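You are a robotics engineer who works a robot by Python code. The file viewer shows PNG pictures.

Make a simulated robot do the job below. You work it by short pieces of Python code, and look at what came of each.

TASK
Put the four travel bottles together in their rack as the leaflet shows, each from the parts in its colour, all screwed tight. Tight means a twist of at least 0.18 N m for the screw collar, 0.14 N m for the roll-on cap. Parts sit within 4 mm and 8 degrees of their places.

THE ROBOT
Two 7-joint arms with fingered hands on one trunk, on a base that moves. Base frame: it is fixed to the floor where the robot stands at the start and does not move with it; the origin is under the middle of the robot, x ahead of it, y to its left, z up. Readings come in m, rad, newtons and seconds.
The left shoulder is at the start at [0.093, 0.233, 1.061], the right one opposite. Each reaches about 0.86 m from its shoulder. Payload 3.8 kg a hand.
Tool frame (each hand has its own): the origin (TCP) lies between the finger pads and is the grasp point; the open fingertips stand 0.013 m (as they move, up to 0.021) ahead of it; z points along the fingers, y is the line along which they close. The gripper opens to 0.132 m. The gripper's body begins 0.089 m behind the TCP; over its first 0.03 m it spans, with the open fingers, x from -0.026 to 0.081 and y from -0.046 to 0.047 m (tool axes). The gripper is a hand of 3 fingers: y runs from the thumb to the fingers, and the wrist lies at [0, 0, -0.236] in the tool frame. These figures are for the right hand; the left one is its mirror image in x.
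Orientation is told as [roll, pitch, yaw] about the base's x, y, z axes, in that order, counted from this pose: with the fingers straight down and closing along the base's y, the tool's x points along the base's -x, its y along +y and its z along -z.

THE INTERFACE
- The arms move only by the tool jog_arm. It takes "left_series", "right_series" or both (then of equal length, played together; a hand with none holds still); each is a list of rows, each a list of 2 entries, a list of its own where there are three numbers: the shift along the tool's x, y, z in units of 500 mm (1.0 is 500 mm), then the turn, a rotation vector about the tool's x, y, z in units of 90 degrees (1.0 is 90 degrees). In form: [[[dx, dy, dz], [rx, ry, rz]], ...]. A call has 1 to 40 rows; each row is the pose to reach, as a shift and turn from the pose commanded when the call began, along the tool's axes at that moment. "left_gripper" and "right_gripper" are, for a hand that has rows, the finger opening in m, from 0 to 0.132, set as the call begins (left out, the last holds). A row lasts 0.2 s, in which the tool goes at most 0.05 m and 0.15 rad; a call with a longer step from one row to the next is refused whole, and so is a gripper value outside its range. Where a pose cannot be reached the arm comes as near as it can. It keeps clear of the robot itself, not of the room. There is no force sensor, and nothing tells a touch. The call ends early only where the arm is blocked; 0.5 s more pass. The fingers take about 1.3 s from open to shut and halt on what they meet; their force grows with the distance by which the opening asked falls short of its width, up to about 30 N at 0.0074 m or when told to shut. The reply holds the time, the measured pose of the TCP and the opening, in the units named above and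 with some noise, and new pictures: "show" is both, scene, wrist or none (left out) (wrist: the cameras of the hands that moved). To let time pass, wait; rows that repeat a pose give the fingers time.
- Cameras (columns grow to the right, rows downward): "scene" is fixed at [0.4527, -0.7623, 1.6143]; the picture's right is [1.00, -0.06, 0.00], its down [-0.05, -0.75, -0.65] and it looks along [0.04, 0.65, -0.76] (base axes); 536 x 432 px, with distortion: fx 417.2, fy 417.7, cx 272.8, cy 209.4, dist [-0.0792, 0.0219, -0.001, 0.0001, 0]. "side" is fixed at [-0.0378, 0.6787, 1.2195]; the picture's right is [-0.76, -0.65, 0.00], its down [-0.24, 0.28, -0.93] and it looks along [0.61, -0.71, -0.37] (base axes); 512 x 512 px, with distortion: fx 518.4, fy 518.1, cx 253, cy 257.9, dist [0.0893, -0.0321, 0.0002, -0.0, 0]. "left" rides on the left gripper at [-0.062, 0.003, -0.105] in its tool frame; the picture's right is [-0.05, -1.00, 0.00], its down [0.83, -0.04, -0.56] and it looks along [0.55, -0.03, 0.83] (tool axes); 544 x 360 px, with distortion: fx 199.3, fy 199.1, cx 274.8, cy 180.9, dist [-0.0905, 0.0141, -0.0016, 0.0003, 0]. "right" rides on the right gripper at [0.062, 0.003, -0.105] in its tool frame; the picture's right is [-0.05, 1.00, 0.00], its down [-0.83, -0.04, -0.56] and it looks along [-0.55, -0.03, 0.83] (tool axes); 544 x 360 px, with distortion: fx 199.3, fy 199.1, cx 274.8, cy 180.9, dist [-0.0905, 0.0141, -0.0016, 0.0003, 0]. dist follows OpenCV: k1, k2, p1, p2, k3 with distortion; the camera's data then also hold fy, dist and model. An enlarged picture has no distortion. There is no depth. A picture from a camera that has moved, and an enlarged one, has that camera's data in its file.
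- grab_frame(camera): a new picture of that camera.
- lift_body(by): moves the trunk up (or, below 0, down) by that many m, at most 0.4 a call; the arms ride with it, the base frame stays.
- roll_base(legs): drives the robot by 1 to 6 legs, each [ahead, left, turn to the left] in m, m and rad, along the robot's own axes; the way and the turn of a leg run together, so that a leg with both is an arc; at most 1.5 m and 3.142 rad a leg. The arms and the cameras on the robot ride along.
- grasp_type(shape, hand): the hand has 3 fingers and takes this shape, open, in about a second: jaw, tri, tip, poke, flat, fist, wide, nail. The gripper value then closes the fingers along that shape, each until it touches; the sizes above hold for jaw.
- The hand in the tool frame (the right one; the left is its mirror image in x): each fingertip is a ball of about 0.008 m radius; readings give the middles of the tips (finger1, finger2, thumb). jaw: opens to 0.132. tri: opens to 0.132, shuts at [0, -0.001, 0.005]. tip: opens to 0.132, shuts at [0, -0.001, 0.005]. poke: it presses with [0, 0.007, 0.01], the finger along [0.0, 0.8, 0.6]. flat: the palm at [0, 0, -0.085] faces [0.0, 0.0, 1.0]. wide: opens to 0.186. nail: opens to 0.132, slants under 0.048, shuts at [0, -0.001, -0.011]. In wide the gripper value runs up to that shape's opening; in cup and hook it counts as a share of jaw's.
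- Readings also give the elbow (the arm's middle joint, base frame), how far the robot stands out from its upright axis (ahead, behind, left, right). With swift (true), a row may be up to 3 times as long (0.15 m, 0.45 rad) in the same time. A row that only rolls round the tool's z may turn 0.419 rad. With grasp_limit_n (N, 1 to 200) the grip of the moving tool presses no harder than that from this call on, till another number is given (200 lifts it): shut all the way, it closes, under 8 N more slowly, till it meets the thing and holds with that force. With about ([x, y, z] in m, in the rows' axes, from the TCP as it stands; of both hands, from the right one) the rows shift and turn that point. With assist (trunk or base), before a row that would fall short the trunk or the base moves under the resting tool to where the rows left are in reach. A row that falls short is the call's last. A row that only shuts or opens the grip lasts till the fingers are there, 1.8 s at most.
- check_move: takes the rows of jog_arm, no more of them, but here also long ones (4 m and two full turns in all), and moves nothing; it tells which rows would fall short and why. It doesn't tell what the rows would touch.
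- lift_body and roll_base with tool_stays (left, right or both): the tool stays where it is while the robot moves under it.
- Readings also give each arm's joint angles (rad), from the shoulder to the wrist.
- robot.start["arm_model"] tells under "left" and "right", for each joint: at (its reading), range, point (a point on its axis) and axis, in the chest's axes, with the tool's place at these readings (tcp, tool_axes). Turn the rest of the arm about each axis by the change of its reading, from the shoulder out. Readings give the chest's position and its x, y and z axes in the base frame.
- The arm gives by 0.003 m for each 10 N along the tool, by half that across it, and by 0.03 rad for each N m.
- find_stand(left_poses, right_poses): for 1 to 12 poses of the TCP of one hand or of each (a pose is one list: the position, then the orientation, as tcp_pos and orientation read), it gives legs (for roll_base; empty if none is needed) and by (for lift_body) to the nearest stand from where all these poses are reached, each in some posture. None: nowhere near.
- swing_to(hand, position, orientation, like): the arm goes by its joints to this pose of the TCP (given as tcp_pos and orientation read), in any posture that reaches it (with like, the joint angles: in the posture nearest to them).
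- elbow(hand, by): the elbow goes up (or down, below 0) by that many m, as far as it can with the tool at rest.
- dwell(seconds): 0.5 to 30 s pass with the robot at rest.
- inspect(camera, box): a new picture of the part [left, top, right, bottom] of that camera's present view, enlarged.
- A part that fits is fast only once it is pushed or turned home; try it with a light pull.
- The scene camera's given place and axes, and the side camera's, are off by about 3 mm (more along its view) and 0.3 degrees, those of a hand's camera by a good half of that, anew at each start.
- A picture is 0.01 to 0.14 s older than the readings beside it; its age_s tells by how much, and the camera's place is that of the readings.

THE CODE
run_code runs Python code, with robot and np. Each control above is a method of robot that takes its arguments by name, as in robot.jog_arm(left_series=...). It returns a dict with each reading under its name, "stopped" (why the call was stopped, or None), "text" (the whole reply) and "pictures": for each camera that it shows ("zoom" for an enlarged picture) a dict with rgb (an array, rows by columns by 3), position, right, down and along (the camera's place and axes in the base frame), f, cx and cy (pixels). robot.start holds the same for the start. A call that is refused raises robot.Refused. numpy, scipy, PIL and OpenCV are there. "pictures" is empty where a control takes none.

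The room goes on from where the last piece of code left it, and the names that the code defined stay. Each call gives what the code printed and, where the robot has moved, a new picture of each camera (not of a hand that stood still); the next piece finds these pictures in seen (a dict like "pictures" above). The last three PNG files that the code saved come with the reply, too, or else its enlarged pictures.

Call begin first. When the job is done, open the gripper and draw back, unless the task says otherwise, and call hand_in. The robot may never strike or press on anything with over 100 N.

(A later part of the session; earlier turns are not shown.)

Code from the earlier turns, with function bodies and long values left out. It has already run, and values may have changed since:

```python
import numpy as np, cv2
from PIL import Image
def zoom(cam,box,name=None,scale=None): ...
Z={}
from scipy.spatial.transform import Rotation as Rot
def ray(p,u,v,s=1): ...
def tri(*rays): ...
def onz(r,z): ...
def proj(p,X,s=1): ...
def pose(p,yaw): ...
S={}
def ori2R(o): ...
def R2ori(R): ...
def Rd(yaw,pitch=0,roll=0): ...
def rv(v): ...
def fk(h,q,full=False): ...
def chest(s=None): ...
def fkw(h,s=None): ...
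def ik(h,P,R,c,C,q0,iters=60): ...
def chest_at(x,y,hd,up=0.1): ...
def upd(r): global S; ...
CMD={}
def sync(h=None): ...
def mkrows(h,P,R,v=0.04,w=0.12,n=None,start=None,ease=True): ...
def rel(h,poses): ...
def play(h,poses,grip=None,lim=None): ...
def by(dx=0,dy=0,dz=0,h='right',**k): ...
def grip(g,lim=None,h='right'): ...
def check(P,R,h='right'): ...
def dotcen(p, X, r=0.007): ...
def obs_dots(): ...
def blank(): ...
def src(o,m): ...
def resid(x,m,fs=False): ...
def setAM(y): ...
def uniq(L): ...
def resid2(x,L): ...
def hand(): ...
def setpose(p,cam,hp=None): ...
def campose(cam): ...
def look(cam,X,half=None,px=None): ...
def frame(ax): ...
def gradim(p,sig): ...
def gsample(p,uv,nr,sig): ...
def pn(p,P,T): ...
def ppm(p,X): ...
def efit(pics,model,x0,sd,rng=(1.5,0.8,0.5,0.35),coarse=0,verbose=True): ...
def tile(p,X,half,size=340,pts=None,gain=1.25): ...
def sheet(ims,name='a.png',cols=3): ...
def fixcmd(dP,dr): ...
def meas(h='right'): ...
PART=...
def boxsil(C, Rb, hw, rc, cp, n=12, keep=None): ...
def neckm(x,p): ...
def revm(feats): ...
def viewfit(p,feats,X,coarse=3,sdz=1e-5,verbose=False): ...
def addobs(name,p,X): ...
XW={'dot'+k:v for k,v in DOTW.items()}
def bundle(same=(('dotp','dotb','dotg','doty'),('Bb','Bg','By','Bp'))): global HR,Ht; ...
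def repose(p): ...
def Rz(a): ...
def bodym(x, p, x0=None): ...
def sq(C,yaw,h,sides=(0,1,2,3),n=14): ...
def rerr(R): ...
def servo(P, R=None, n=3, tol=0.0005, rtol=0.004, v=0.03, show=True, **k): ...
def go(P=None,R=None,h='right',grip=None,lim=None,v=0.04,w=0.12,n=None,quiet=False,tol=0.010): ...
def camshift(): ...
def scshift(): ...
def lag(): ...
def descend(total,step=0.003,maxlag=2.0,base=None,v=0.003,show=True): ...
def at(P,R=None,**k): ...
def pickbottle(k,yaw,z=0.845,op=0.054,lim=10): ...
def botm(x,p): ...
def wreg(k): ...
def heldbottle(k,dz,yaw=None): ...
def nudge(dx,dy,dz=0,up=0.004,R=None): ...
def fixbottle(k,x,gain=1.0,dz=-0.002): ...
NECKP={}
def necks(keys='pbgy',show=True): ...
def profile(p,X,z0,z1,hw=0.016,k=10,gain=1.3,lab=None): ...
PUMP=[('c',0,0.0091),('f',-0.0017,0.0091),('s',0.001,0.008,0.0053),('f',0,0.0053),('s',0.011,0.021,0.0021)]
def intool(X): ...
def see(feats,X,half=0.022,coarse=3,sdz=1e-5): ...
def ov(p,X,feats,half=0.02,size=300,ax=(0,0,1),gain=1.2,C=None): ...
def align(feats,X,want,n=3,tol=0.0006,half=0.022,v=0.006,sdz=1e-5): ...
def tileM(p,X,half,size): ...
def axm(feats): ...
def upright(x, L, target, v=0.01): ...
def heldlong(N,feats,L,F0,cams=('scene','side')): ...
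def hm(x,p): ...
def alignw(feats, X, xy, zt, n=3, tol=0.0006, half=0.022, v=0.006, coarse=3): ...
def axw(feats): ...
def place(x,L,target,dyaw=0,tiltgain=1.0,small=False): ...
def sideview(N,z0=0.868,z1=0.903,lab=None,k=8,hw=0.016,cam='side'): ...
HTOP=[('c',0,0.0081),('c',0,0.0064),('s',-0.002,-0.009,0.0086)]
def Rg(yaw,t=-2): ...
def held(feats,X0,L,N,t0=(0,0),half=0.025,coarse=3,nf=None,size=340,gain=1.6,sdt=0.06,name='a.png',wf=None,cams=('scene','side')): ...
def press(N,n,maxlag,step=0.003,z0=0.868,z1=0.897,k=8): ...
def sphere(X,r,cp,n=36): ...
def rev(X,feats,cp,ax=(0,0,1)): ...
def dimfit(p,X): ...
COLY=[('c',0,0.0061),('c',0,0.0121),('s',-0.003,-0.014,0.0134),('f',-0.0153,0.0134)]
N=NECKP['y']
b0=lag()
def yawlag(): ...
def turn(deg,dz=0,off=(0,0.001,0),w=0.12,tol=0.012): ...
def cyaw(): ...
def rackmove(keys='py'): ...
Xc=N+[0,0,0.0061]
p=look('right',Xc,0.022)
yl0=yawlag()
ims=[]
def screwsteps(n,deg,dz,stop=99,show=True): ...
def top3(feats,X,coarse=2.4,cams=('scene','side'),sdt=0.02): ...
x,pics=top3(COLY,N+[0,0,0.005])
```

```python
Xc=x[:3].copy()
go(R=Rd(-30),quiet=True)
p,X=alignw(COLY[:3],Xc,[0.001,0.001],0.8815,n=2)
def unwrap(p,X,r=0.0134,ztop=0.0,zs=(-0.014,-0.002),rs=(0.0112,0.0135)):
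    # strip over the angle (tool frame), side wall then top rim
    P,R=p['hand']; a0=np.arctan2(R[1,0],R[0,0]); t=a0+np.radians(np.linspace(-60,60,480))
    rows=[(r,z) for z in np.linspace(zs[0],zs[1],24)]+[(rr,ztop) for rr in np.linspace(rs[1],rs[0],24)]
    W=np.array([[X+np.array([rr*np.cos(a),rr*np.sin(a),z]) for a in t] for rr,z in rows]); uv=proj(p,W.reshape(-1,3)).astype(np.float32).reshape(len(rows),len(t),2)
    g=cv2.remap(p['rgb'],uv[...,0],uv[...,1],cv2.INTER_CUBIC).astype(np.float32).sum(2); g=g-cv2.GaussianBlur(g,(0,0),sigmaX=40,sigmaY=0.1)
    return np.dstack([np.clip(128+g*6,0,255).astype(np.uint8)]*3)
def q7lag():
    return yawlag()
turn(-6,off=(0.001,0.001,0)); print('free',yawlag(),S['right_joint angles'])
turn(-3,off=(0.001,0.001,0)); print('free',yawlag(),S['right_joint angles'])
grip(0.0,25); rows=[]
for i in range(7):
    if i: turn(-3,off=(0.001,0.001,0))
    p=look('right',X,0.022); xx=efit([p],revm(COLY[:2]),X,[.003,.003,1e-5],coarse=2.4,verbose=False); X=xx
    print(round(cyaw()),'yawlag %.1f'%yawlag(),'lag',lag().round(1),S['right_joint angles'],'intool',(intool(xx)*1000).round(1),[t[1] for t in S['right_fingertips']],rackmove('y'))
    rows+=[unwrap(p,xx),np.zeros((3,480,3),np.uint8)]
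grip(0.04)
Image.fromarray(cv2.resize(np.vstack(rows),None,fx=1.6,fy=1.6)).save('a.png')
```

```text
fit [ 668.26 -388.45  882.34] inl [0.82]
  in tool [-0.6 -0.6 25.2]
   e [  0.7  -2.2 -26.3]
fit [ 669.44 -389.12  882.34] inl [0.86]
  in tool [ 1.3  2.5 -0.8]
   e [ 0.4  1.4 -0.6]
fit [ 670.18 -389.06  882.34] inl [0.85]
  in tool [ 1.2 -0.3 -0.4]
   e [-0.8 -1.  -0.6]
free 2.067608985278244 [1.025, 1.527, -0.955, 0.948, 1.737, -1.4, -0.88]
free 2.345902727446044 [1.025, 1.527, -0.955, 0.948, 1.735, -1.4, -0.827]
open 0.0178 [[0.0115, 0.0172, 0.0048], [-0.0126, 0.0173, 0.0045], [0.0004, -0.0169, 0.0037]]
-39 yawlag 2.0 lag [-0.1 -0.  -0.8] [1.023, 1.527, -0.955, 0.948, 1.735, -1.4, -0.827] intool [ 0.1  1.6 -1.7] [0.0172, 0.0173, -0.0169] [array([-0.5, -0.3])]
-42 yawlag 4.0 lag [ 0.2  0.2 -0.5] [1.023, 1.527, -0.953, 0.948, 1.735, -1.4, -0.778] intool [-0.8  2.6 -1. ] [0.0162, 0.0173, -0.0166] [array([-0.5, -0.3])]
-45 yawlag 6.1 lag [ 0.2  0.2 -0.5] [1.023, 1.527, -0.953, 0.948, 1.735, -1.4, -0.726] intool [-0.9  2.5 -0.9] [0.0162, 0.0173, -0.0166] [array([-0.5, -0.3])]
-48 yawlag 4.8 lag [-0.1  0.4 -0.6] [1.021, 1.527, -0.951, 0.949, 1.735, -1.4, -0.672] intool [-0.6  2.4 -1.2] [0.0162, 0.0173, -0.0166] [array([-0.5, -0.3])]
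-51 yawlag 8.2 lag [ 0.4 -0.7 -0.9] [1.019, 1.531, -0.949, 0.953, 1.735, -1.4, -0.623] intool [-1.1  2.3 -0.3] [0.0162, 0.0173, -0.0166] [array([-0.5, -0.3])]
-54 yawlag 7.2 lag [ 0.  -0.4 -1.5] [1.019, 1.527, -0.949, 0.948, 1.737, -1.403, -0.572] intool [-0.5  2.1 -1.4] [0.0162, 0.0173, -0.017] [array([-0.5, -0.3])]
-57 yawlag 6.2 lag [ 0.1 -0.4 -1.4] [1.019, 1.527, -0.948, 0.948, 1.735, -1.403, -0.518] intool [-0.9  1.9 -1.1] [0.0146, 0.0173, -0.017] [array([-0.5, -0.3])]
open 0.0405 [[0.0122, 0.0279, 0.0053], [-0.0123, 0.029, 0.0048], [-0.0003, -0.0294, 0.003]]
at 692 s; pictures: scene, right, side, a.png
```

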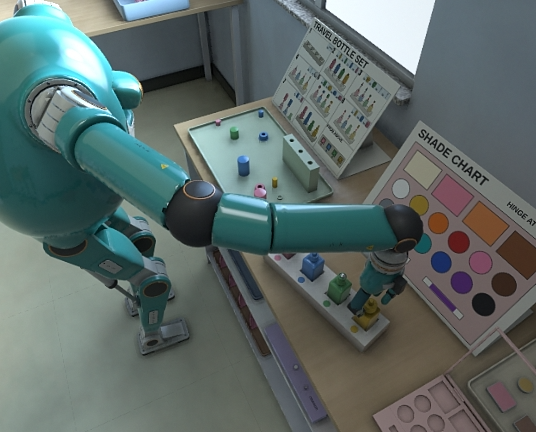

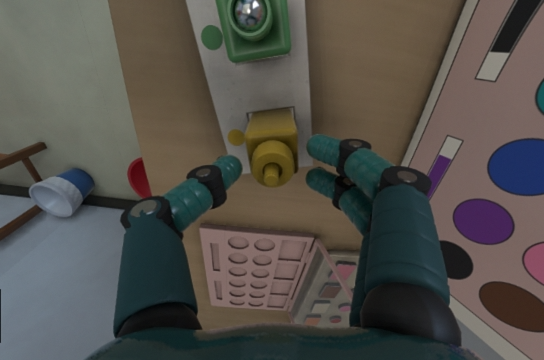

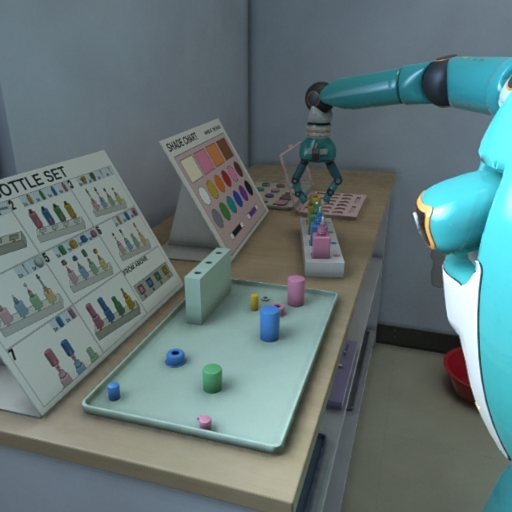

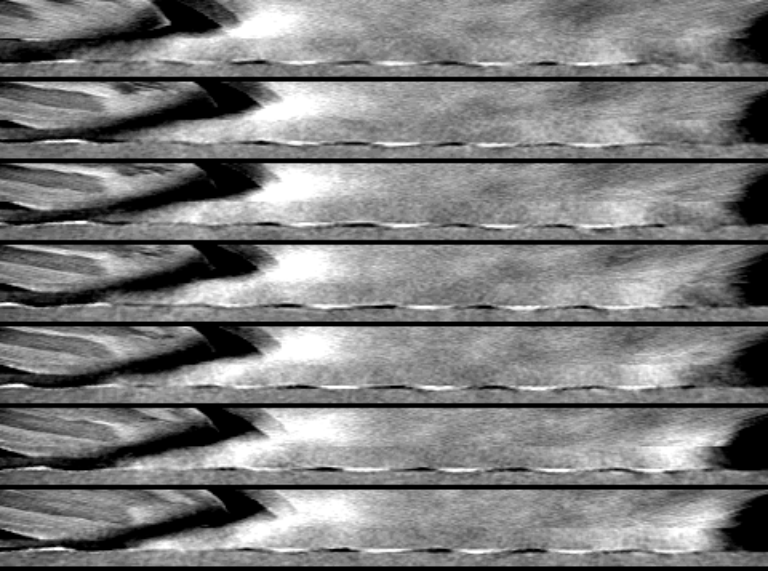

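```python
p,X=alignw(COLY[:3],X,[0.0,0.0013],0.8835,n=2)
grip(0.0,25); b0=lag(); ims=[]; q0=np.array(S['right_joint angles'])
def tiph():
    p=look('right',X,0.022); xx=efit([p],revm(COLY[:2]),X,[.003,.003,.003],coarse=2.4,verbose=False); return (intool(xx)*1000).round(1)
print(tiph()); ims.append(sideview(Xc,0.858,0.900,lab='0',k=6,hw=0.024))
for i in range(7):
    by(dz=-0.002,v=0.001,quiet=True,tol=0.025); l=lag()-b0; print(2*i+2,'lag',l.round(1),'intool',tiph(),((np.array(S['right_joint angles'])-q0)*1000).round(0),[t[2] for t in S['right_fingertips']])
    if i%2==0: ims.append(sideview(Xc,0.858,0.900,lab='%.1f'%l[2],k=6,hw=0.024))
    if hand()[0][2]<0.878: break
by(dz=0.001*l[2],v=0.002,quiet=True,tol=0.025); grip(0.04)
sheet(ims,cols=5)
```

```text
fit [ 669.34 -389.47  882.34] inl [0.84]
  in tool [-0.  -1.  -1.1]
   e [-1.9 -1.3  1.9]
fit [ 669.17 -388.41  882.34] inl [0.81]
  in tool [0.3 0.3 1.5]
   e [-1.  -0.3 -1.2]
fit [ 669.53 -388.86  882.34] inl [0.87]
  in tool [-0.5  2.4  0.8]
   e [ 1.2  0.2 -0.2]
open 0.0178 [[0.0122, 0.017, 0.005], [-0.0123, 0.0179, 0.0054], [-0.0003, -0.0161, 0.0041]]
[-0.5  2.9  0.4]
2 lag [-0.4  0.2  0.9] intool [-0.5  2.9 -0.3] [-3.  0.  0. -2.  0.  4.  0.] [0.005, 0.0054, 0.0041]
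4 lag [-1.   0.8  3.3] intool [-0.5  2.8 -0.8] [-5. -1.  2. -3.  0.  5. -2.] [0.005, 0.0054, 0.0035]
6 lag [-0.6 -0.3  5.2] intool [-0.6  2.9 -0.9] [-5. -1.  2. -5.  0.  7. -4.] [0.0037, 0.0054, 0.0035]
8 lag [-0.5  0.2  6.6] intool [-0.5  2.8 -1.4] [-7. -3.  4. -5.  0.  9. -4.] [0.0039, 0.0054, 0.0035]
10 lag [-0.3 -0.6  8.1] intool [-0.6  3.  -1.6] [-9. -3.  4. -5.  0. 11. -4.] [0.0036, 0.0054, 0.0035]
12 lag [ 0.1 -0.4 10.1] intool [-0.5  3.  -2. ] [-10.  -3.   6.  -5.   0.  14.  -4.] [0.0036, 0.0036, 0.0035]
14 lag [-0.7 -0.4 11.3] intool [-0.5  2.9 -2.6] [-12.  -5.   6.  -7.  -2.  16.  -4.] [0.0032, 0.0036, 0.0035]
open 0.041 [[0.012, 0.0283, 0.0053], [-0.0119, 0.0284, 0.0048], [-0.0006, -0.0293, 0.0044]]
at 707 s; pictures: scene, right, side, a.png
```

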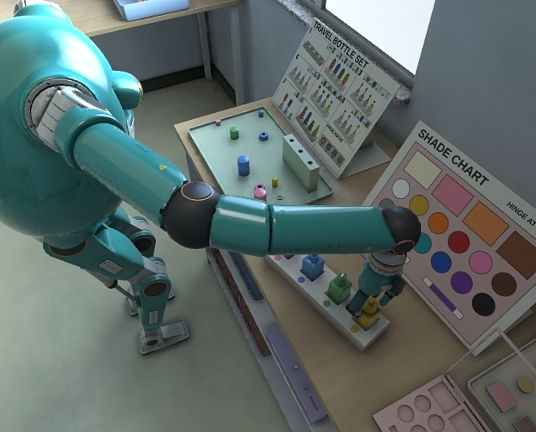

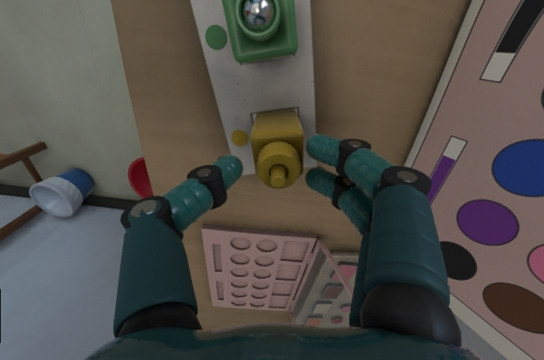

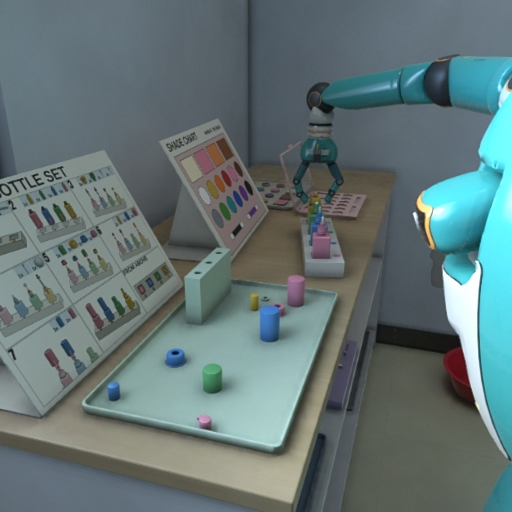

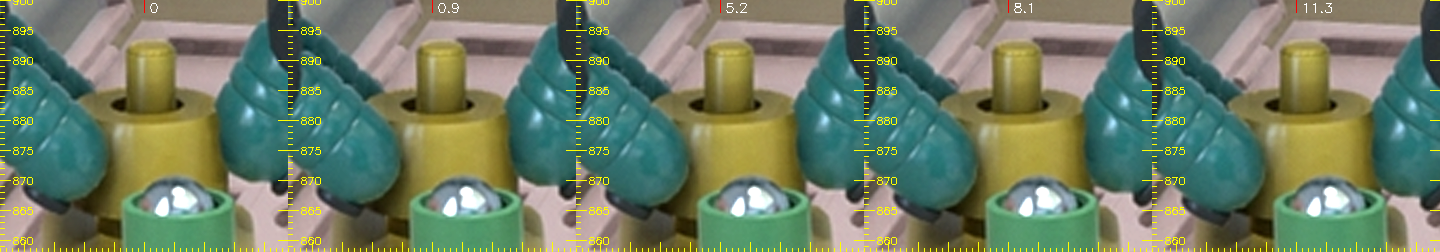

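```python
by(dz=0.03,v=0.006,quiet=True); by(dz=0.04,quiet=True)
CAPG=[('c',-0.001,0.0127),('s',-0.004,-0.028,0.0133),('f',-0.030,0.0133)]
X=np.r_[PART['capg'][:2],0.8134]
at([0.5,0.0,0.95],Rg(22,-1.5),grip=0.042)
pics=[look(c_,X-[0,0,0.015]) for c_ in ['side']]
at([X[0],X[1],0.94]); at([X[0],X[1],0.86],v=0.02)
p,X=see(CAPG,X,half=0.028,coarse=5)
m=lambda x,p: rev(x[:3],[('c',0,x[3]),('s',-0.004,-0.028,x[4]),('f',x[5],x[4])],p['position'])
xx=efit([p],m,np.r_[X-[0,0,0.001],0.0127,0.0133,-0.029],[.002,.002,1e-4,.0005,.0005,.001])
sheet([ov(p,X,CAPG,0.028),tile(p,X,0.028,300,m(xx,p)[0]),profile(pics[0],PART['capg'],0.772,0.822,0.025,6)])
```

```text
fit [400.24 251.41 813.4 ] inl [0.85]
  in tool [ 0.5 -0.3 46.3]
fit [400.31 251.44 812.4   12.61  13.37 -29.34] inl [0.93]
Traceback (most recent call last):
  File "code91", line 11, in <module>
    sheet([ov(p,X,CAPG,0.028),tile(p,X,0.028,300,m(xx,p)[0]),profile(pics[0],PART['capg'],0.772,0.822,0.025,6)])
    ~~~~~^^^^^^^^^^^^^^^^^^^^^^^^^^^^^^^^^^^^^^^^^^^^^^^^^^^^^^^^^^^^^^^^^^^^^^^^^^^^^^^^^^^^^^^^^^^^^^^^^^^^^^^
  File "code20", line 85, in sheet
    Image.fromarray(np.vstack([np.hstack(ims[i:i+cols]) for i in range(0,len(ims),cols)])).save(name)
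                               ~~~~~~~~~^^^^^^^^^^^^^^^
ValueError: all the input array dimensions except for the concatenation axis must match exactly, but along dimension 0, the array at index 0 has size 300 and the array at index 2 has size 299
at 717 s; pictures: scene, right, side, 1159_zoom.png, 1162_zoom.png
```

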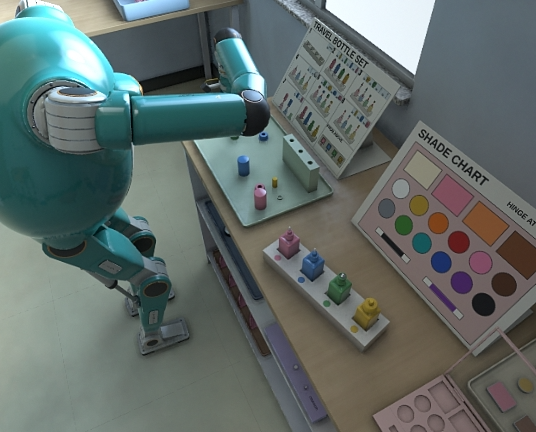

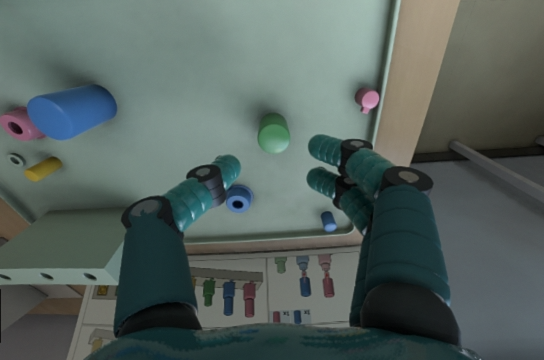

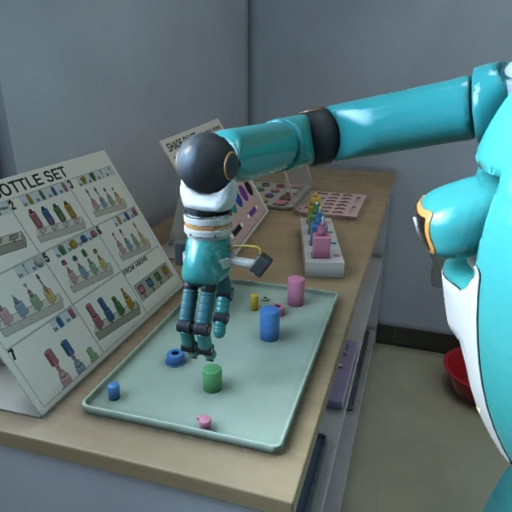

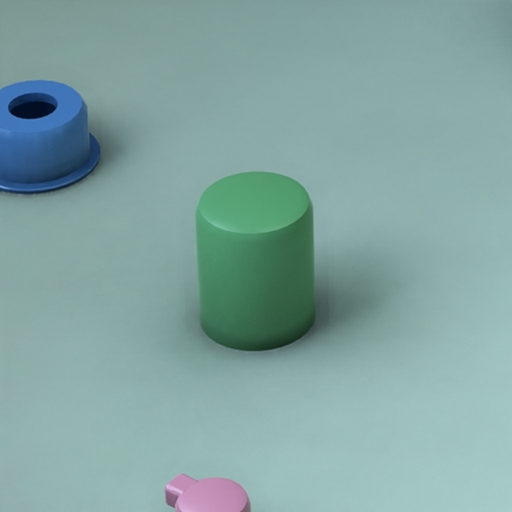

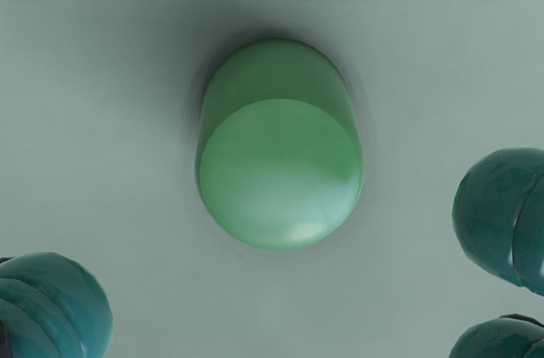

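```python
def sheet(ims,name='a.png',cols=3):
    ims=list(ims); cols=min(cols,len(ims)); H=max(i.shape[0] for i in ims); W=max(i.shape[1] for i in ims)
    ims=[np.pad(i,((0,H-i.shape[0]),(0,W-i.shape[1]),(0,0))) for i in ims]
    while len(ims)%cols: ims.append(ims[0]*0)
    Image.fromarray(np.vstack([np.hstack(ims[i:i+cols]) for i in range(0,len(ims),cols)])).save(name)
CAPG=[('c',0,0.0126),('s',-0.003,-0.027,0.01337),('f',-0.0293,0.01337)]
X=xx[:3].copy()
p,X=alignw(CAPG,X,[0,0.0015],0.808,n=3,v=0.01,half=0.028)
grip(0.0,10); by(dz=0.015,v=0.004,quiet=True); by(dz=0.125,v=0.025,quiet=True)
N=NECKP['g']
pics=[look(c_,N+[0,0,0.01]) for c_ in ['scene','side']]
Xs=[viewfit(p,HTOP,N+[0,0,0.0103],2.4,verbose=True) for p in pics]; HT=np.array([0.,0,0]); HT,e=tri(*[(p['position'],(x-p['position'])/np.linalg.norm(x-p['position'])) for p,x in zip(pics,Xs)]); print((HT-N)*1000,e)
NECKP['g']=N=np.r_[HT[:2],N[2]]
at([0.52,0.0,0.96],Rg(0,-1.5)); at([N[0],N[1],0.96],Rg(-85,-1.5)); at([N[0],N[1],0.924],v=0.008)
P,R=hand(); X0=P+R@np.array([0,0.0015,-0.0044])
x=held(CAPG,X0,0.0293,N,size=340,half=0.032,sdt=0.04)
```

```text
fit [400.28 251.4  812.4 ] inl [0.94]
  in tool [ 0.4 -0.4 47.3]
   e [ -0.1  -0.9 -52.4]
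fit [400.23 251.22 812.4 ] inl [0.94]
  in tool [-0.8  1.6 -6.1]
   e [0.7 0.3 1.5]
fit [399.43 251.3  812.4 ] inl [0.91]
  in tool [ 0.3  2.3 -4.3]
   e [-0.6  0.5 -0.7]
fit [399.22 250.66 812.4 ] inl [0.7]
  in tool [ 0.5  1.3 -6.2]
   e [-0.3 -0.6  0.6]
open 0.0193 [[0.0117, 0.0194, 0.0056], [-0.0122, 0.0186, 0.0048], [-0.0005, -0.017, 0.0037]]
fit [ 622.47 -328.56  887.55] inl [0.72]
fit [ 621.86 -326.19  887.55] inl [0.68]
[ 0.2416 -0.1809  9.6312] [0.0002, 0.0002]
fit [ 625.89 -326.9   929.67   -5.63   31.75] inl [0.73, 0.57]
fit [ 626.5  -328.    931.7    -9.06  -36.27] inl [0.84]
fit [ 625.97 -326.9   929.33   -8.28  -33.43    0.53   -1.05    2.42] inl [0.83, 0.59, 0.45]
  bottom-target [ 3.4  2.1 22.8] top-target [ 3.1  1.1 52.1] tilt [-0.5 -1.9] intool [ 0.2  3.  -7.1]
at 734 s; pictures: scene, right, side, a.png
```

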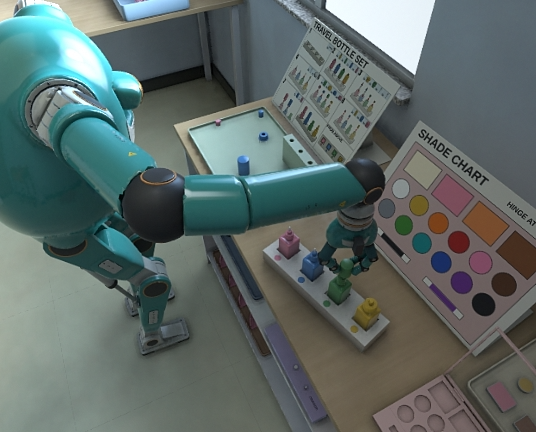

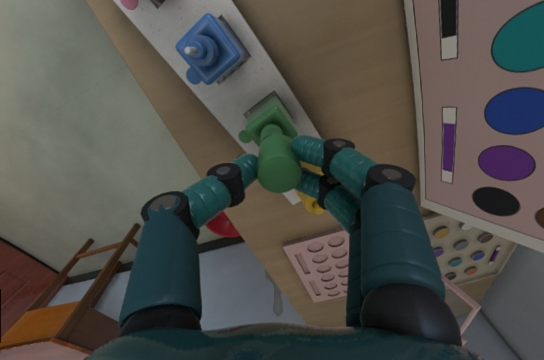

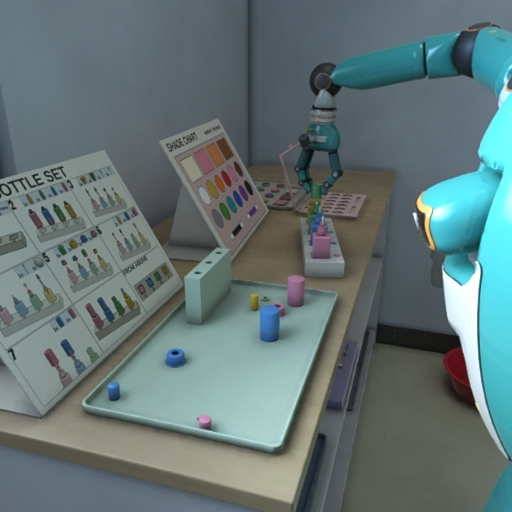

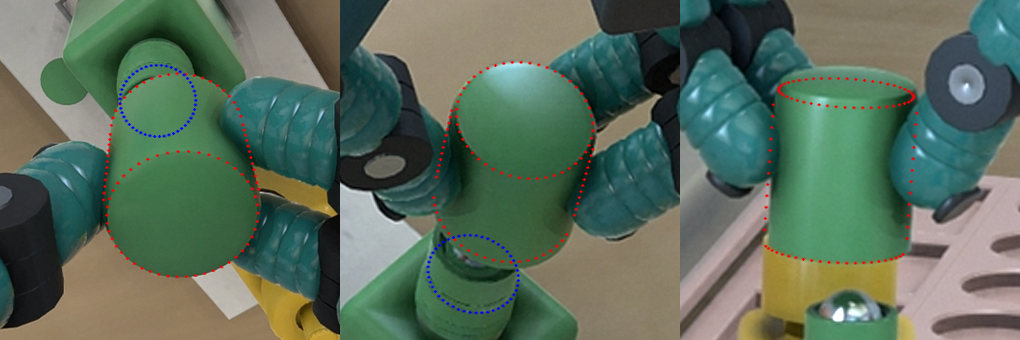

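```python
f=setpose(Z['f'],'side'); b=setpose(Z['b'],'side'); c=setpose(Z['c'],'scene')
m=lambda x,p: rev(x[:3],[('f',0,x[3]),('s',-0.003,x[5]+0.002,x[4]),('f',x[5],x[4])],p['position'])
DIM={}; ims=[]
for n,ps,r,hh in [('capg',f,0.0133,0.030),('overp',b,0.0161,0.051),('overb',b,0.0161,0.051),('bulb',b,0.0071,0.029),('headb',f,0.0076,0.0195)]:
    xx=efit([ps,c],m,np.r_[PART[n],r-0.0007,r,-hh],[.002,.002,.002,.0005,.0005,.002],rng=(2,1.5,1,0.6,0.4)); DIM[n]=xx; print(n,'bottom z',xx[2]+xx[5])
    if n in('capg','overp','bulb','headb'): ims+=[tile(p,xx[:3]+[0,0,xx[5]/2],hh*0.5+r,220,m(xx,p)[0]) for p in [ps,c]]
sheet(ims,'b.png',cols=4)
xx=DIM['capg']; CAPG=[('f',0,xx[3]),('s',-0.003,xx[5]+0.002,xx[4]),('f',xx[5],xx[4])]; LC=-xx[5]
x=held(CAPG,x[:3]+[0,0,0.001],LC,N,size=340,half=0.032,sdt=0.04,wf=CAPG+[('b',0,xx[3])])
```

```text
fit [400.15 251.24 813.71  12.44  13.27 -31.08] inl [1.0, 0.99]
capg bottom z 0.7826298073066443
fit [467.8  -35.93 833.89  15.    15.89 -51.02] inl [0.9, 1.0]
overp bottom z 0.7828651345934001
fit [426.58  92.62 833.96  15.2   16.06 -51.09] inl [0.74, 0.97]
overb bottom z 0.7828666111812028
fit [510.15  33.27 812.1    6.35   7.13 -29.13] inl [1.0, 1.0]
bulb bottom z 0.7829681749613001
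fit [486.08 351.89 802.68   6.93   7.66 -20.21] inl [1.0, 1.0]
headb bottom z 0.7824698534463791
fit [ 625.77 -327.92  930.9    -5.94   -9.75] inl [0.79, 0.63]
fit [ 626.48 -327.76  932.04   -7.18  -11.09] inl [0.82]
fit [ 625.75 -327.94  930.9    -6.77  -10.7     0.73    0.21    1.2 ] inl [0.83, 0.81, 0.63]
  bottom-target [ 3.1  0.4 22.6] top-target [ 2.9  0.1 53.7] tilt [-0.4 -0.6] intool [ 0.4  3.  -7.5]
at 734 s; pictures: b.png, a.png
```

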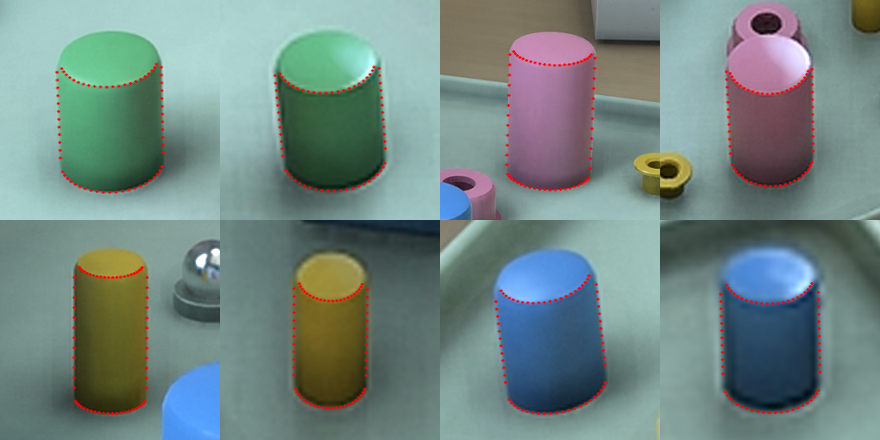

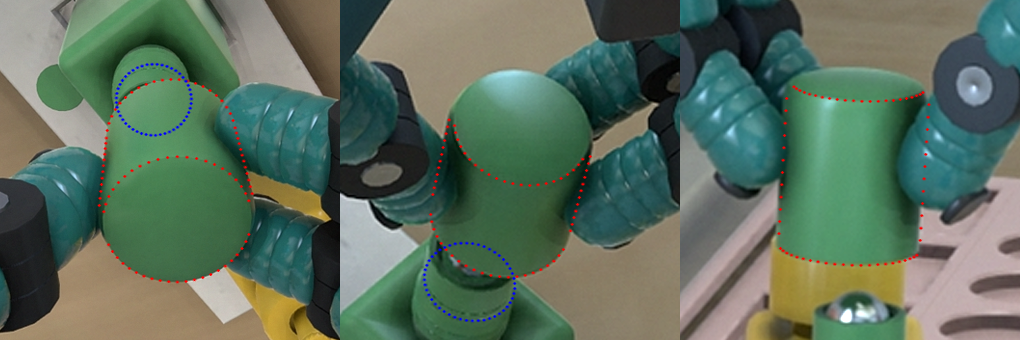

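```python
CW=CAPG+[('b',0,xx[3])]
def center(feats,L,N,h,x,tg=0.8,tol=0.0005,n=3,**k):
    for i in range(n):
        place(x,L,N+[0,0,h],tiltgain=tg if i==0 else 0.5*tg*(np.linalg.norm(x[3:5])>0.012))
        x=held(feats,N+[0,0,h+L],L,N,**k); bot=x[:3]-np.r_[x[3:5],1]*L
        if np.linalg.norm((bot-N)[:2])<tol: break
    return x,bot
x,bot=center(CAPG,LC,N,0.013,x,size=260,half=0.032,sdt=0.03,wf=CW,tol=0.0007)
b0=lag(); print(b0); ims=[]; by(dz=-0.012,v=0.003,quiet=True); print(lag()-b0)
for i in range(10):
    by(dz=-0.002,v=0.001,quiet=True); l=lag()-b0; print(l.round(1),end=' ')
    if i>=4 or l[2]>2.3: ims.append(sideview(N,0.856,0.904,lab='%d %.1f'%(2*i+14,l[2]),k=5,hw=0.018))
    if l[2]>2.3: break
sheet(ims,'b.png',cols=6)
```

```text
fit [ 623.09 -326.98  921.06   -0.06   -8.52] inl [0.71, 0.74]
fit [ 623.62 -326.18  921.12    4.02   -2.29] inl [0.83]
fit [ 623.14 -326.9   921.08    3.33   -3.66    0.48    0.7     0.02] inl [0.83, 0.69, 0.76]
  bottom-target [ 0.2  1.2 12.8] top-target [ 0.3  1.1 43.8] tilt [ 0.2 -0.2] intool [ 0.4  3.  -7.4]
fit [ 622.95 -328.48  922.02   -1.02   -2.65] inl [0.71, 0.75]
fit [ 623.05 -328.74  922.39    3.22   -3.25] inl [0.84]
fit [ 623.   -328.46  922.      2.46   -3.34    0.05   -0.28    0.39] inl [0.84, 0.74, 0.75]
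  bottom-target [ 0.1 -0.3 13.7] top-target [ 0.2 -0.4 44.8] tilt [ 0.1 -0.2] intool [ 0.5  3.  -7.5]
[-0.2695 -0.2399 -1.0836]
[1.5461 0.6724 0.2522]
[0.9 0.1 1.1] [ 1.3  0.5 -0.5] [0.4 0.5 1.2] [0.7 0.  0.8] [0.9 0.3 0.6] [ 1.2 -0.4  1.3] [1.4 0.5 2.5]
at 747 s; pictures: scene, right, side, a.png, b.png
```

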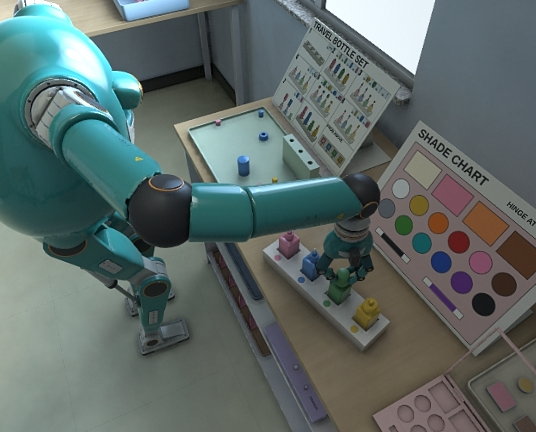

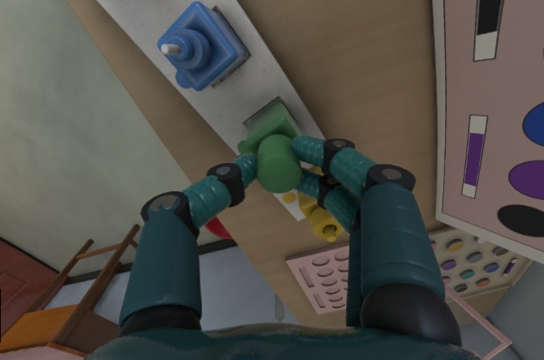

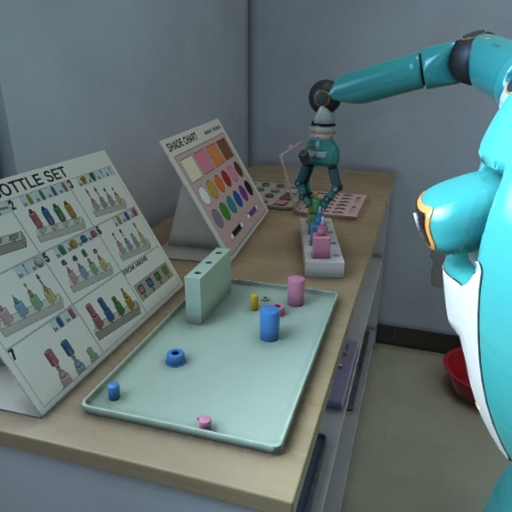

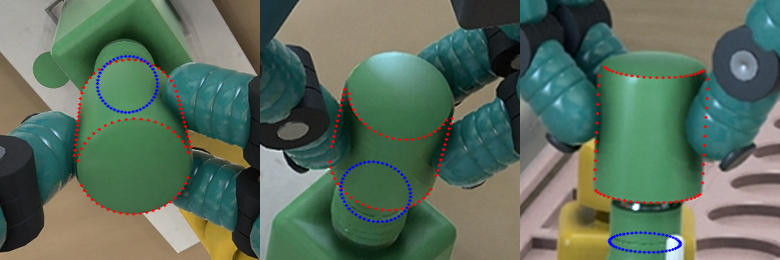

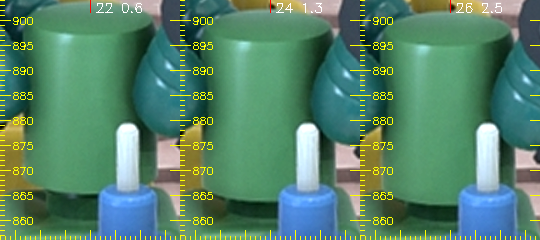

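```python
by(dz=-0.001,quiet=True)
def zof(feats,X):
    p=look('side',X-[0,0,0.012]); x=efit([p],revm(feats),X,[.001,.001,.003],rng=(2.5,1.5,0.8,0.5),verbose=False); return x,p
Xc=N+[0,0,0.021]; x,p=zof(CAPG,Xc); print('z',x); ims=[ov(p,x,CAPG,0.028,250,C=Xc-[0,0,0.012])]
for i in range(5):
    turn(-29,-0.00025,off=(0.0005,0.003,0)); l=lag()-b0
    print(round(cyaw()),'lag',l.round(1),'yawlag %.1f'%yawlag(),'q7',S['right_joint angles'][6],[t[1] for t in S['right_fingertips']])
x,p=zof(CAPG,Xc-[0,0,0.001]); print('z',x,rackmove('gy')); ims.append(ov(p,x,CAPG,0.028,250,C=Xc-[0,0,0.012])); sheet(ims)
```

```text
z [ 0.6233 -0.3275  0.8981]
-114 lag [0.3 1.2 2.2] yawlag 1.3 q7 0.81 [0.0181, 0.0173, -0.0167]
-143 lag [0.4 0.4 2.2] yawlag 2.5 q7 1.318 [0.0181, 0.0174, -0.0167]
-172 lag [1.4 0.6 2.9] yawlag 4.8 q7 1.812 [0.0181, 0.0174, -0.0156]
159 lag [0.5 0.2 2.7] yawlag 5.0 q7 2.314 [0.0181, 0.0174, -0.0156]
130 lag [0.1 0.6 2.5] yawlag 0.1 q7 2.808 [0.0181, 0.0174, -0.0156]
z [ 0.6228 -0.3279  0.8968] [array([-0.3, -0.2]), array([-0.5, -0.3])]
at 754 s; pictures: scene, right, side, a.png
```

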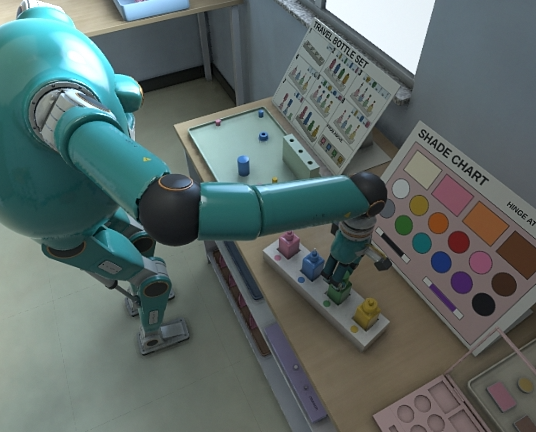

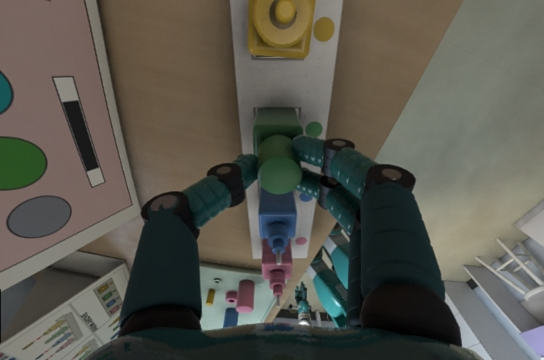

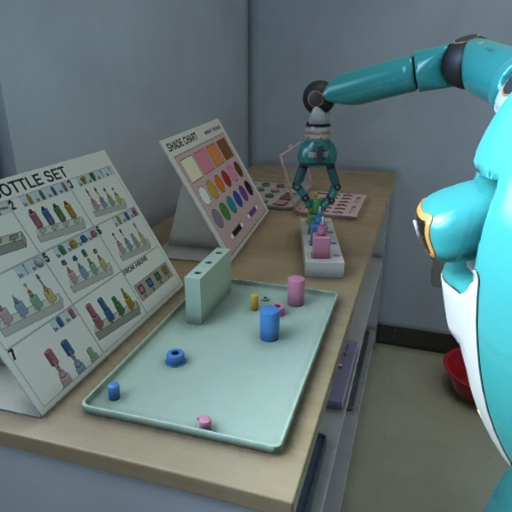

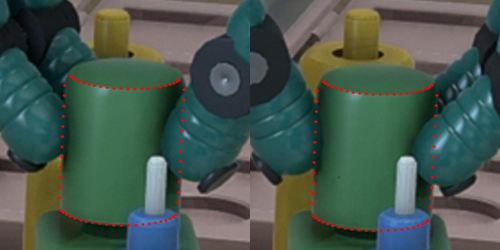

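```python
def tighten(feats,X,zt,lim,nmax,deg=15,yaw0=60,off=(0.0005,0.002,0),op=0.04,half=0.026,xstop=-1.6):
    by(dz=max(0,(lag()[2]))*0.001,quiet=True); grip(op)
    d=(yaw0-cyaw())%360
    if S['right_joint angles'][6]-np.radians(d)<-2.9: d-=360
    turn(d,0,off=off,w=0.14); go(R=Rd(yaw0),quiet=True)
    p,X=alignw(feats,X,off[:2],zt,n=2,half=half,tol=0.0008)
    grip(0.0,lim); t=intool(X); ims=[]; x0=None
    for i in range(nmax+1):
        if i: turn(-deg,-0.003*deg/360,off=off)
        P,R=hand(); Xe=P+R@t; p=look('right',Xe,half); xx=efit([p],revm(feats),Xe,[.003,.003,.0005],coarse=2,verbose=False); t=intool(xx)
        if x0 is None: x0=t.copy(); f0=S['right_fingertips'][0][1]
        print(round(cyaw()),'yl %.1f'%yawlag(),'lag',lag().round(1),'q7',S['right_joint angles'][6],'dx',((t-x0)*1000).round(1),[q[1] for q in S['right_fingertips']])
        ims.append(tile(p,Xe,0.03,160,gain=1.6))
        if (t-x0)[0]*1000<xstop or S['right_joint angles'][6]>2.65: break
    print('rack',rackmove('gy')); sheet(ims[-6:],cols=6); return xx
x=tighten(CW,x,0.889,22,14)
```

```text
open 0.0399 [[0.0122, 0.0276, 0.0048], [-0.012, 0.027, 0.0043], [0.0, -0.029, 0.0043]]
fit [ 621.42 -326.88  896.79] inl [0.74]
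  in tool [ 1.2  3.5 -8.5]
   e [-1.8  0.1  0. ]
fit [ 620.78 -328.68  896.79] inl [0.88]
  in tool [ 1.6  1.9 -9.1]
   e [-0.5 -1.   1. ]
fit [ 621.01 -328.82  896.79] inl [0.97]
  in tool [-0.1  1.5 -7.6]
   e [ 0.7  0.2 -0.8]
open 0.0209 [[0.0111, 0.0176, 0.0047], [-0.0126, 0.0187, 0.0047], [-0.0006, -0.0216, 0.005]]
60 yl 3.5 lag [-1.2 -0.5 -0. ] q7 -2.264 dx [0. 0. 0.] [0.0176, 0.0187, -0.0216]
45 yl 3.5 lag [-0.  0.  0.] q7 -2.004 dx [ 0.4  1.6 -0.4] [0.0176, 0.0176, -0.017]
30 yl 0.3 lag [-0.1  0.2 -0.1] q7 -1.74 dx [ 0.7  1.6 -0.8] [0.0176, 0.0176, -0.017]
15 yl -1.4 lag [ 0.5  0.8 -0.2] q7 -1.477 dx [ 0.5  1.7 -0.6] [0.0176, 0.0176, -0.017]
0 yl -4.3 lag [ 0.3 -0.   0.1] q7 -1.213 dx [ 0.7  1.7 -0.8] [0.0176, 0.0176, -0.017]
-15 yl 1.6 lag [0.4 0.4 0.2] q7 -0.956 dx [ 0.8  1.7 -0.9] [0.0176, 0.0176, -0.017]
-30 yl -3.4 lag [ 0.1  0.6 -0.8] q7 -0.686 dx [ 0.8  1.5 -1.2] [0.0176, 0.0173, -0.017]
-45 yl -0.4 lag [ 0.3  0.  -0.8] q7 -0.431 dx [ 1.2  1.5 -1.5] [0.0157, 0.0173, -0.017]
-60 yl 1.6 lag [ 0.6 -0.2 -0.2] q7 -0.169 dx [ 1.1  1.6 -1.7] [0.0164, 0.0173, -0.017]
-75 yl 9.3 lag [ 0.1  0.4 -0.3] q7 0.091 dx [-0.5  1.2 -2. ] [0.0139, 0.0175, -0.017]
-90 yl 6.6 lag [ 0.3  1.2 -0.2] q7 0.354 dx [-1.1  1.2 -2.3] [0.0135, 0.0175, -0.017]
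-105 yl 7.3 lag [ 1.4  0.7 -0.2] q7 0.621 dx [-2.1  3.3 -1.9] [0.0098, 0.0189, -0.0159]
rack [array([-0.3, -0.2]), array([-0.5, -0.3])]
at 779 s; pictures: scene, right, side, a.png
```

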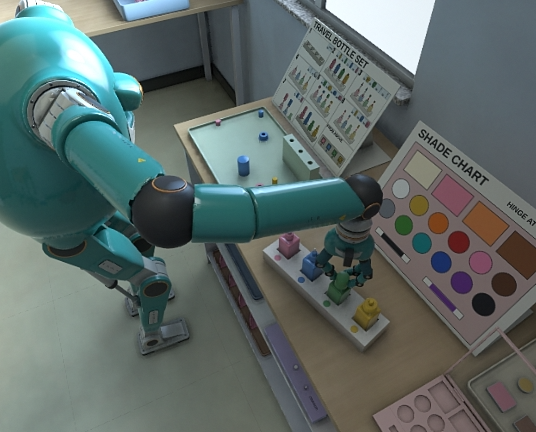

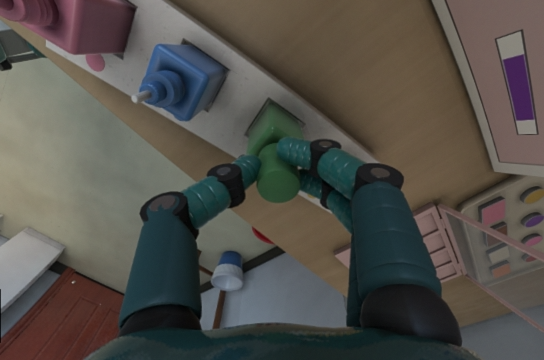

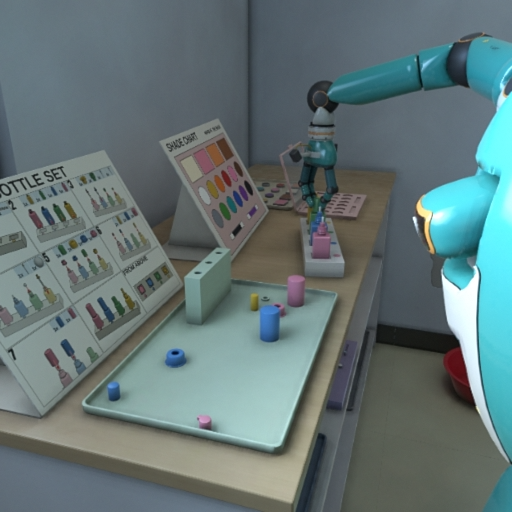

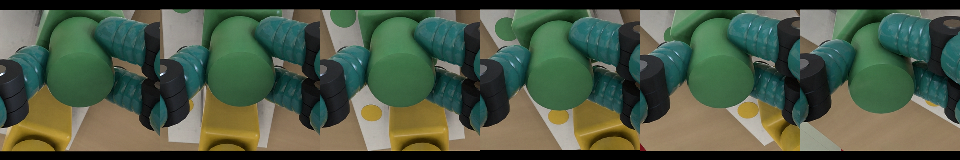

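```python
grip(0.042); by(dz=0.035,v=0.006,quiet=True); by(dz=0.03,quiet=True)
x,pics=top3(CAPG,N+[0,0,0.0185]); print('cap',(x[:3]-N)*1000); CAPX=x.copy()
COLP=[('c',0,0.0061),('c',0,0.0121),('s',-0.003,-0.013,0.0134),('f',-0.0146,0.016)]
m=lambda x,p: rev(x[:3],[('c',0,x[3]),('c',0,x[4]),('s',-0.003,-0.012,x[5]),('f',x[6],x[7]),('f',x[8],x[7])],p['position'])
X=np.r_[PART['colb'][:2],0.7985]
at([0.5,0.0,0.955],Rg(22),grip=0.04); ps=look('side',X)
at([X[0],X[1],0.94]); at([X[0],X[1],0.85],v=0.02)
p,X=see(COLP,X,coarse=5)
xs=efit([ps],m,np.r_[PART['colb'][:2],0.7985,0.0061,0.0121,0.0134,-0.0145,0.016,-0.0157],[.002,.002,1e-4,.0003,.0003,.0003,.001,.0005,.001],coarse=2)
COLP=[('c',0,0.0061),('c',0,0.0121),('s',-0.003,-0.012,0.0134),('f',xs[6],xs[7]),('f',xs[8],xs[7])]; LK=-xs[8]
def pickcol(X):
    p,X=alignw(COLP,X,[0,0.0015],0.812,n=1,v=0.01)
    p,X=alignw(COLP,X,[0,0.0015],0.7988,n=2)
    x=efit([p],revm(COLP),X,[.003,.003,.003],coarse=1.2); print(intool(x),S['right_fingertips'],lag()); return p,X
p,X=pickcol(X)
sheet([ov(pics[0],CAPX[:3],CAPG,0.03,260),ov(pics[1],CAPX[:3],CAPG,0.03,260),tile(ps,xs[:3],0.025,260,m(xs,ps)[0]),ov(p,X,COLP,0.035,260)],cols=4)
```

```text
open 0.0418 [[0.0125, 0.0275, 0.005], [-0.0124, 0.0295, 0.007], [0.0007, -0.0313, 0.0032]]
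fit [ 621.4  -326.83  895.62   -3.5    -3.29] inl [0.91, 0.71]
cap [-1.4302  1.1816 18.3732]
fit [487.6  240.93 798.5 ] inl [0.92]
  in tool [ 0.7 -1.9 50.5]
fit [488.9  240.9  798.5    6.06  12.2   13.48 -14.31  16.23 -15.24] inl [0.96]
fit [487.57 240.99 798.5 ] inl [0.94]
  in tool [ 0.7 -1.8 50.5]
   e [ -0.2  -1.7 -37.9]
fit [487.4  240.29 798.49] inl [0.77]
  in tool [-0.1  0.4 12.5]
   e [ 0.3 -0.6  0.8]
fit [487.44 240.3  798.49] inl [0.8]
  in tool [-0.1  0.4 12.5]
   e [  0.4  -0.6 -12.4]
fit [487.56 240.22 798.48] inl [0.85]
  in tool [0.1 1.8 1.2]
   e [-0.2  0.3 -2.2]
fit [486.75 239.71 798.48] inl [0.76]
  in tool [-0.3  1.6 -0.8]
   e [0.2 0.2 0.2]
fit [487.65 240.08 796.68] inl [0.96]
[-0.0013  0.0015  0.001 ] [[0.0119, 0.0279, 0.0054], [-0.0123, 0.0285, 0.005], [0.0, -0.0291, 0.0034]] [-1.295  -0.4054  0.0521]
at 797 s; pictures: scene, right, side, a.png
```

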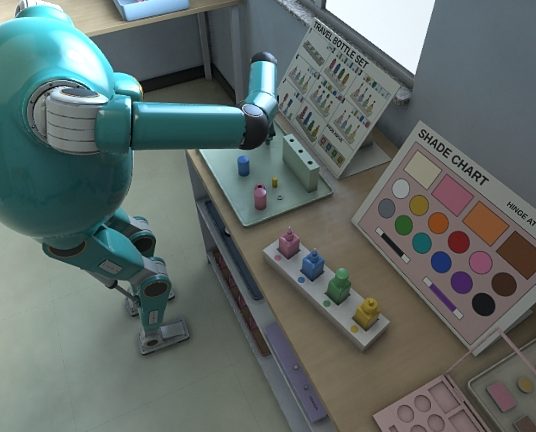

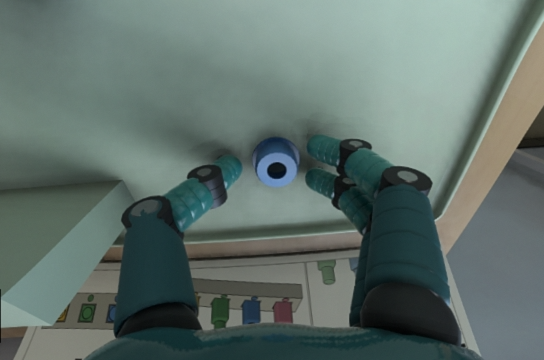

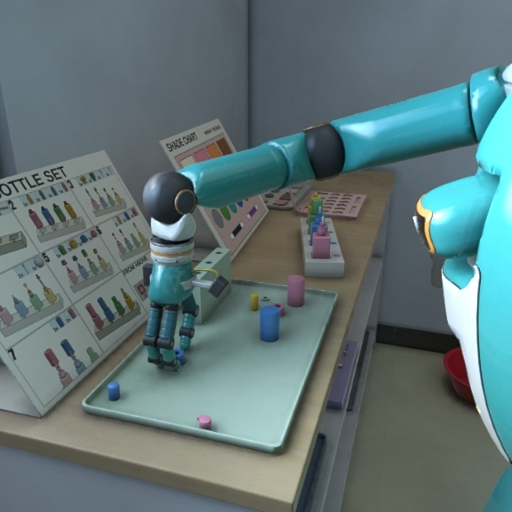

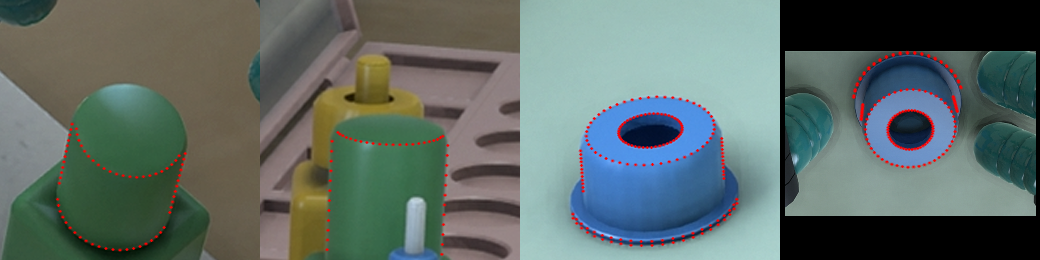

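```python
def pumpx(k,dz=0.0017,feats=PUMP):
    N=NECKP[k]; x,pics=top3(feats,N+[0,0,dz],sdt=0.01); print(k,'pump-neck',((x[:3]-N)*1000).round(1)); return x,pics
def neckx(k):
    NB=[('s',-0.0115,-0.0145,0.0086),('f',-0.0158,0.0086),('s',-0.0005,-0.002,0.00885)]
    N=NECKP[k]; pics=[look(c_,N-[0,0,0.01]) for c_ in ['scene','side']]
    return pics
xp,pp=pumpx('b'); xq,pq=pumpx('p')
sheet([ov(p,xp[:3],PUMP,0.022,220,gain=1.5) for p in pp]+[ov(p,xq[:3],PUMP,0.022,220,gain=1.5) for p in pq],'b.png',cols=4)
grip(0.0,10); by(dz=0.015,v=0.004,quiet=True); by(dz=0.135,v=0.025,quiet=True)
N=NECKP['b'].copy(); N[:2]=(N[:2]+xp[:2])/2
at([0.53,0.0,0.96],Rg(-10)); at([N[0],N[1],0.96],Rg(-85)); at([N[0],N[1],0.922],v=0.008)
P,R=hand(); X0=P+R@np.array([0,0.0015,0.001])
x=held(COLP,X0,LK,N,size=300,half=0.03,sdt=0.04)
x,bot=center(COLP,LK,N,0.012,x,size=300,half=0.03,sdt=0.03,tol=0.0006)
```

```text
fit [ 573.65 -265.93  879.12    0.36    3.45] inl [0.76, 0.68]
b pump-neck [-0.2  0.2  2. ]
fit [ 526.18 -205.16  879.06   -5.84   10.06] inl [0.78, 0.76]
p pump-neck [ 0.1 -0.4  1.8]
open 0.0196 [[0.0119, 0.0162, 0.0049], [-0.0125, 0.0179, 0.0051], [0.0002, -0.0186, 0.0042]]
fit [ 576.87 -266.87  922.18  -11.31   -4.89] inl [0.77, 0.81]
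fit [ 576.76 -267.29  921.57  -27.42   10.72] inl [0.79]
fit [ 576.85 -266.87  922.18  -16.31    2.88   -0.08   -0.42   -0.57] inl [0.76, 0.77, 0.79]
  bottom-target [ 3.3 -0.9 29.8] top-target [ 3.1 -0.8 45. ] tilt [-0.9  0.2] intool [-1.4  1.8 -0.1]
fit [ 573.38 -266.31  905.45   -1.21    0.88] inl [0.74, 0.77]
fit [ 573.38 -267.28  904.52   -8.94   19.18] inl [0.79]
fit [ 573.38 -266.29  905.47   -6.95    7.01   -0.01   -0.89   -0.78] inl [0.79, 0.74, 0.76]
  bottom-target [-0.3 -0.4 13.1] top-target [-0.4 -0.3 28.3] tilt [-0.4  0.4] intool [-1.4  1.7  0. ]
at 812 s; pictures: scene, right, side, b.png, a.png
```

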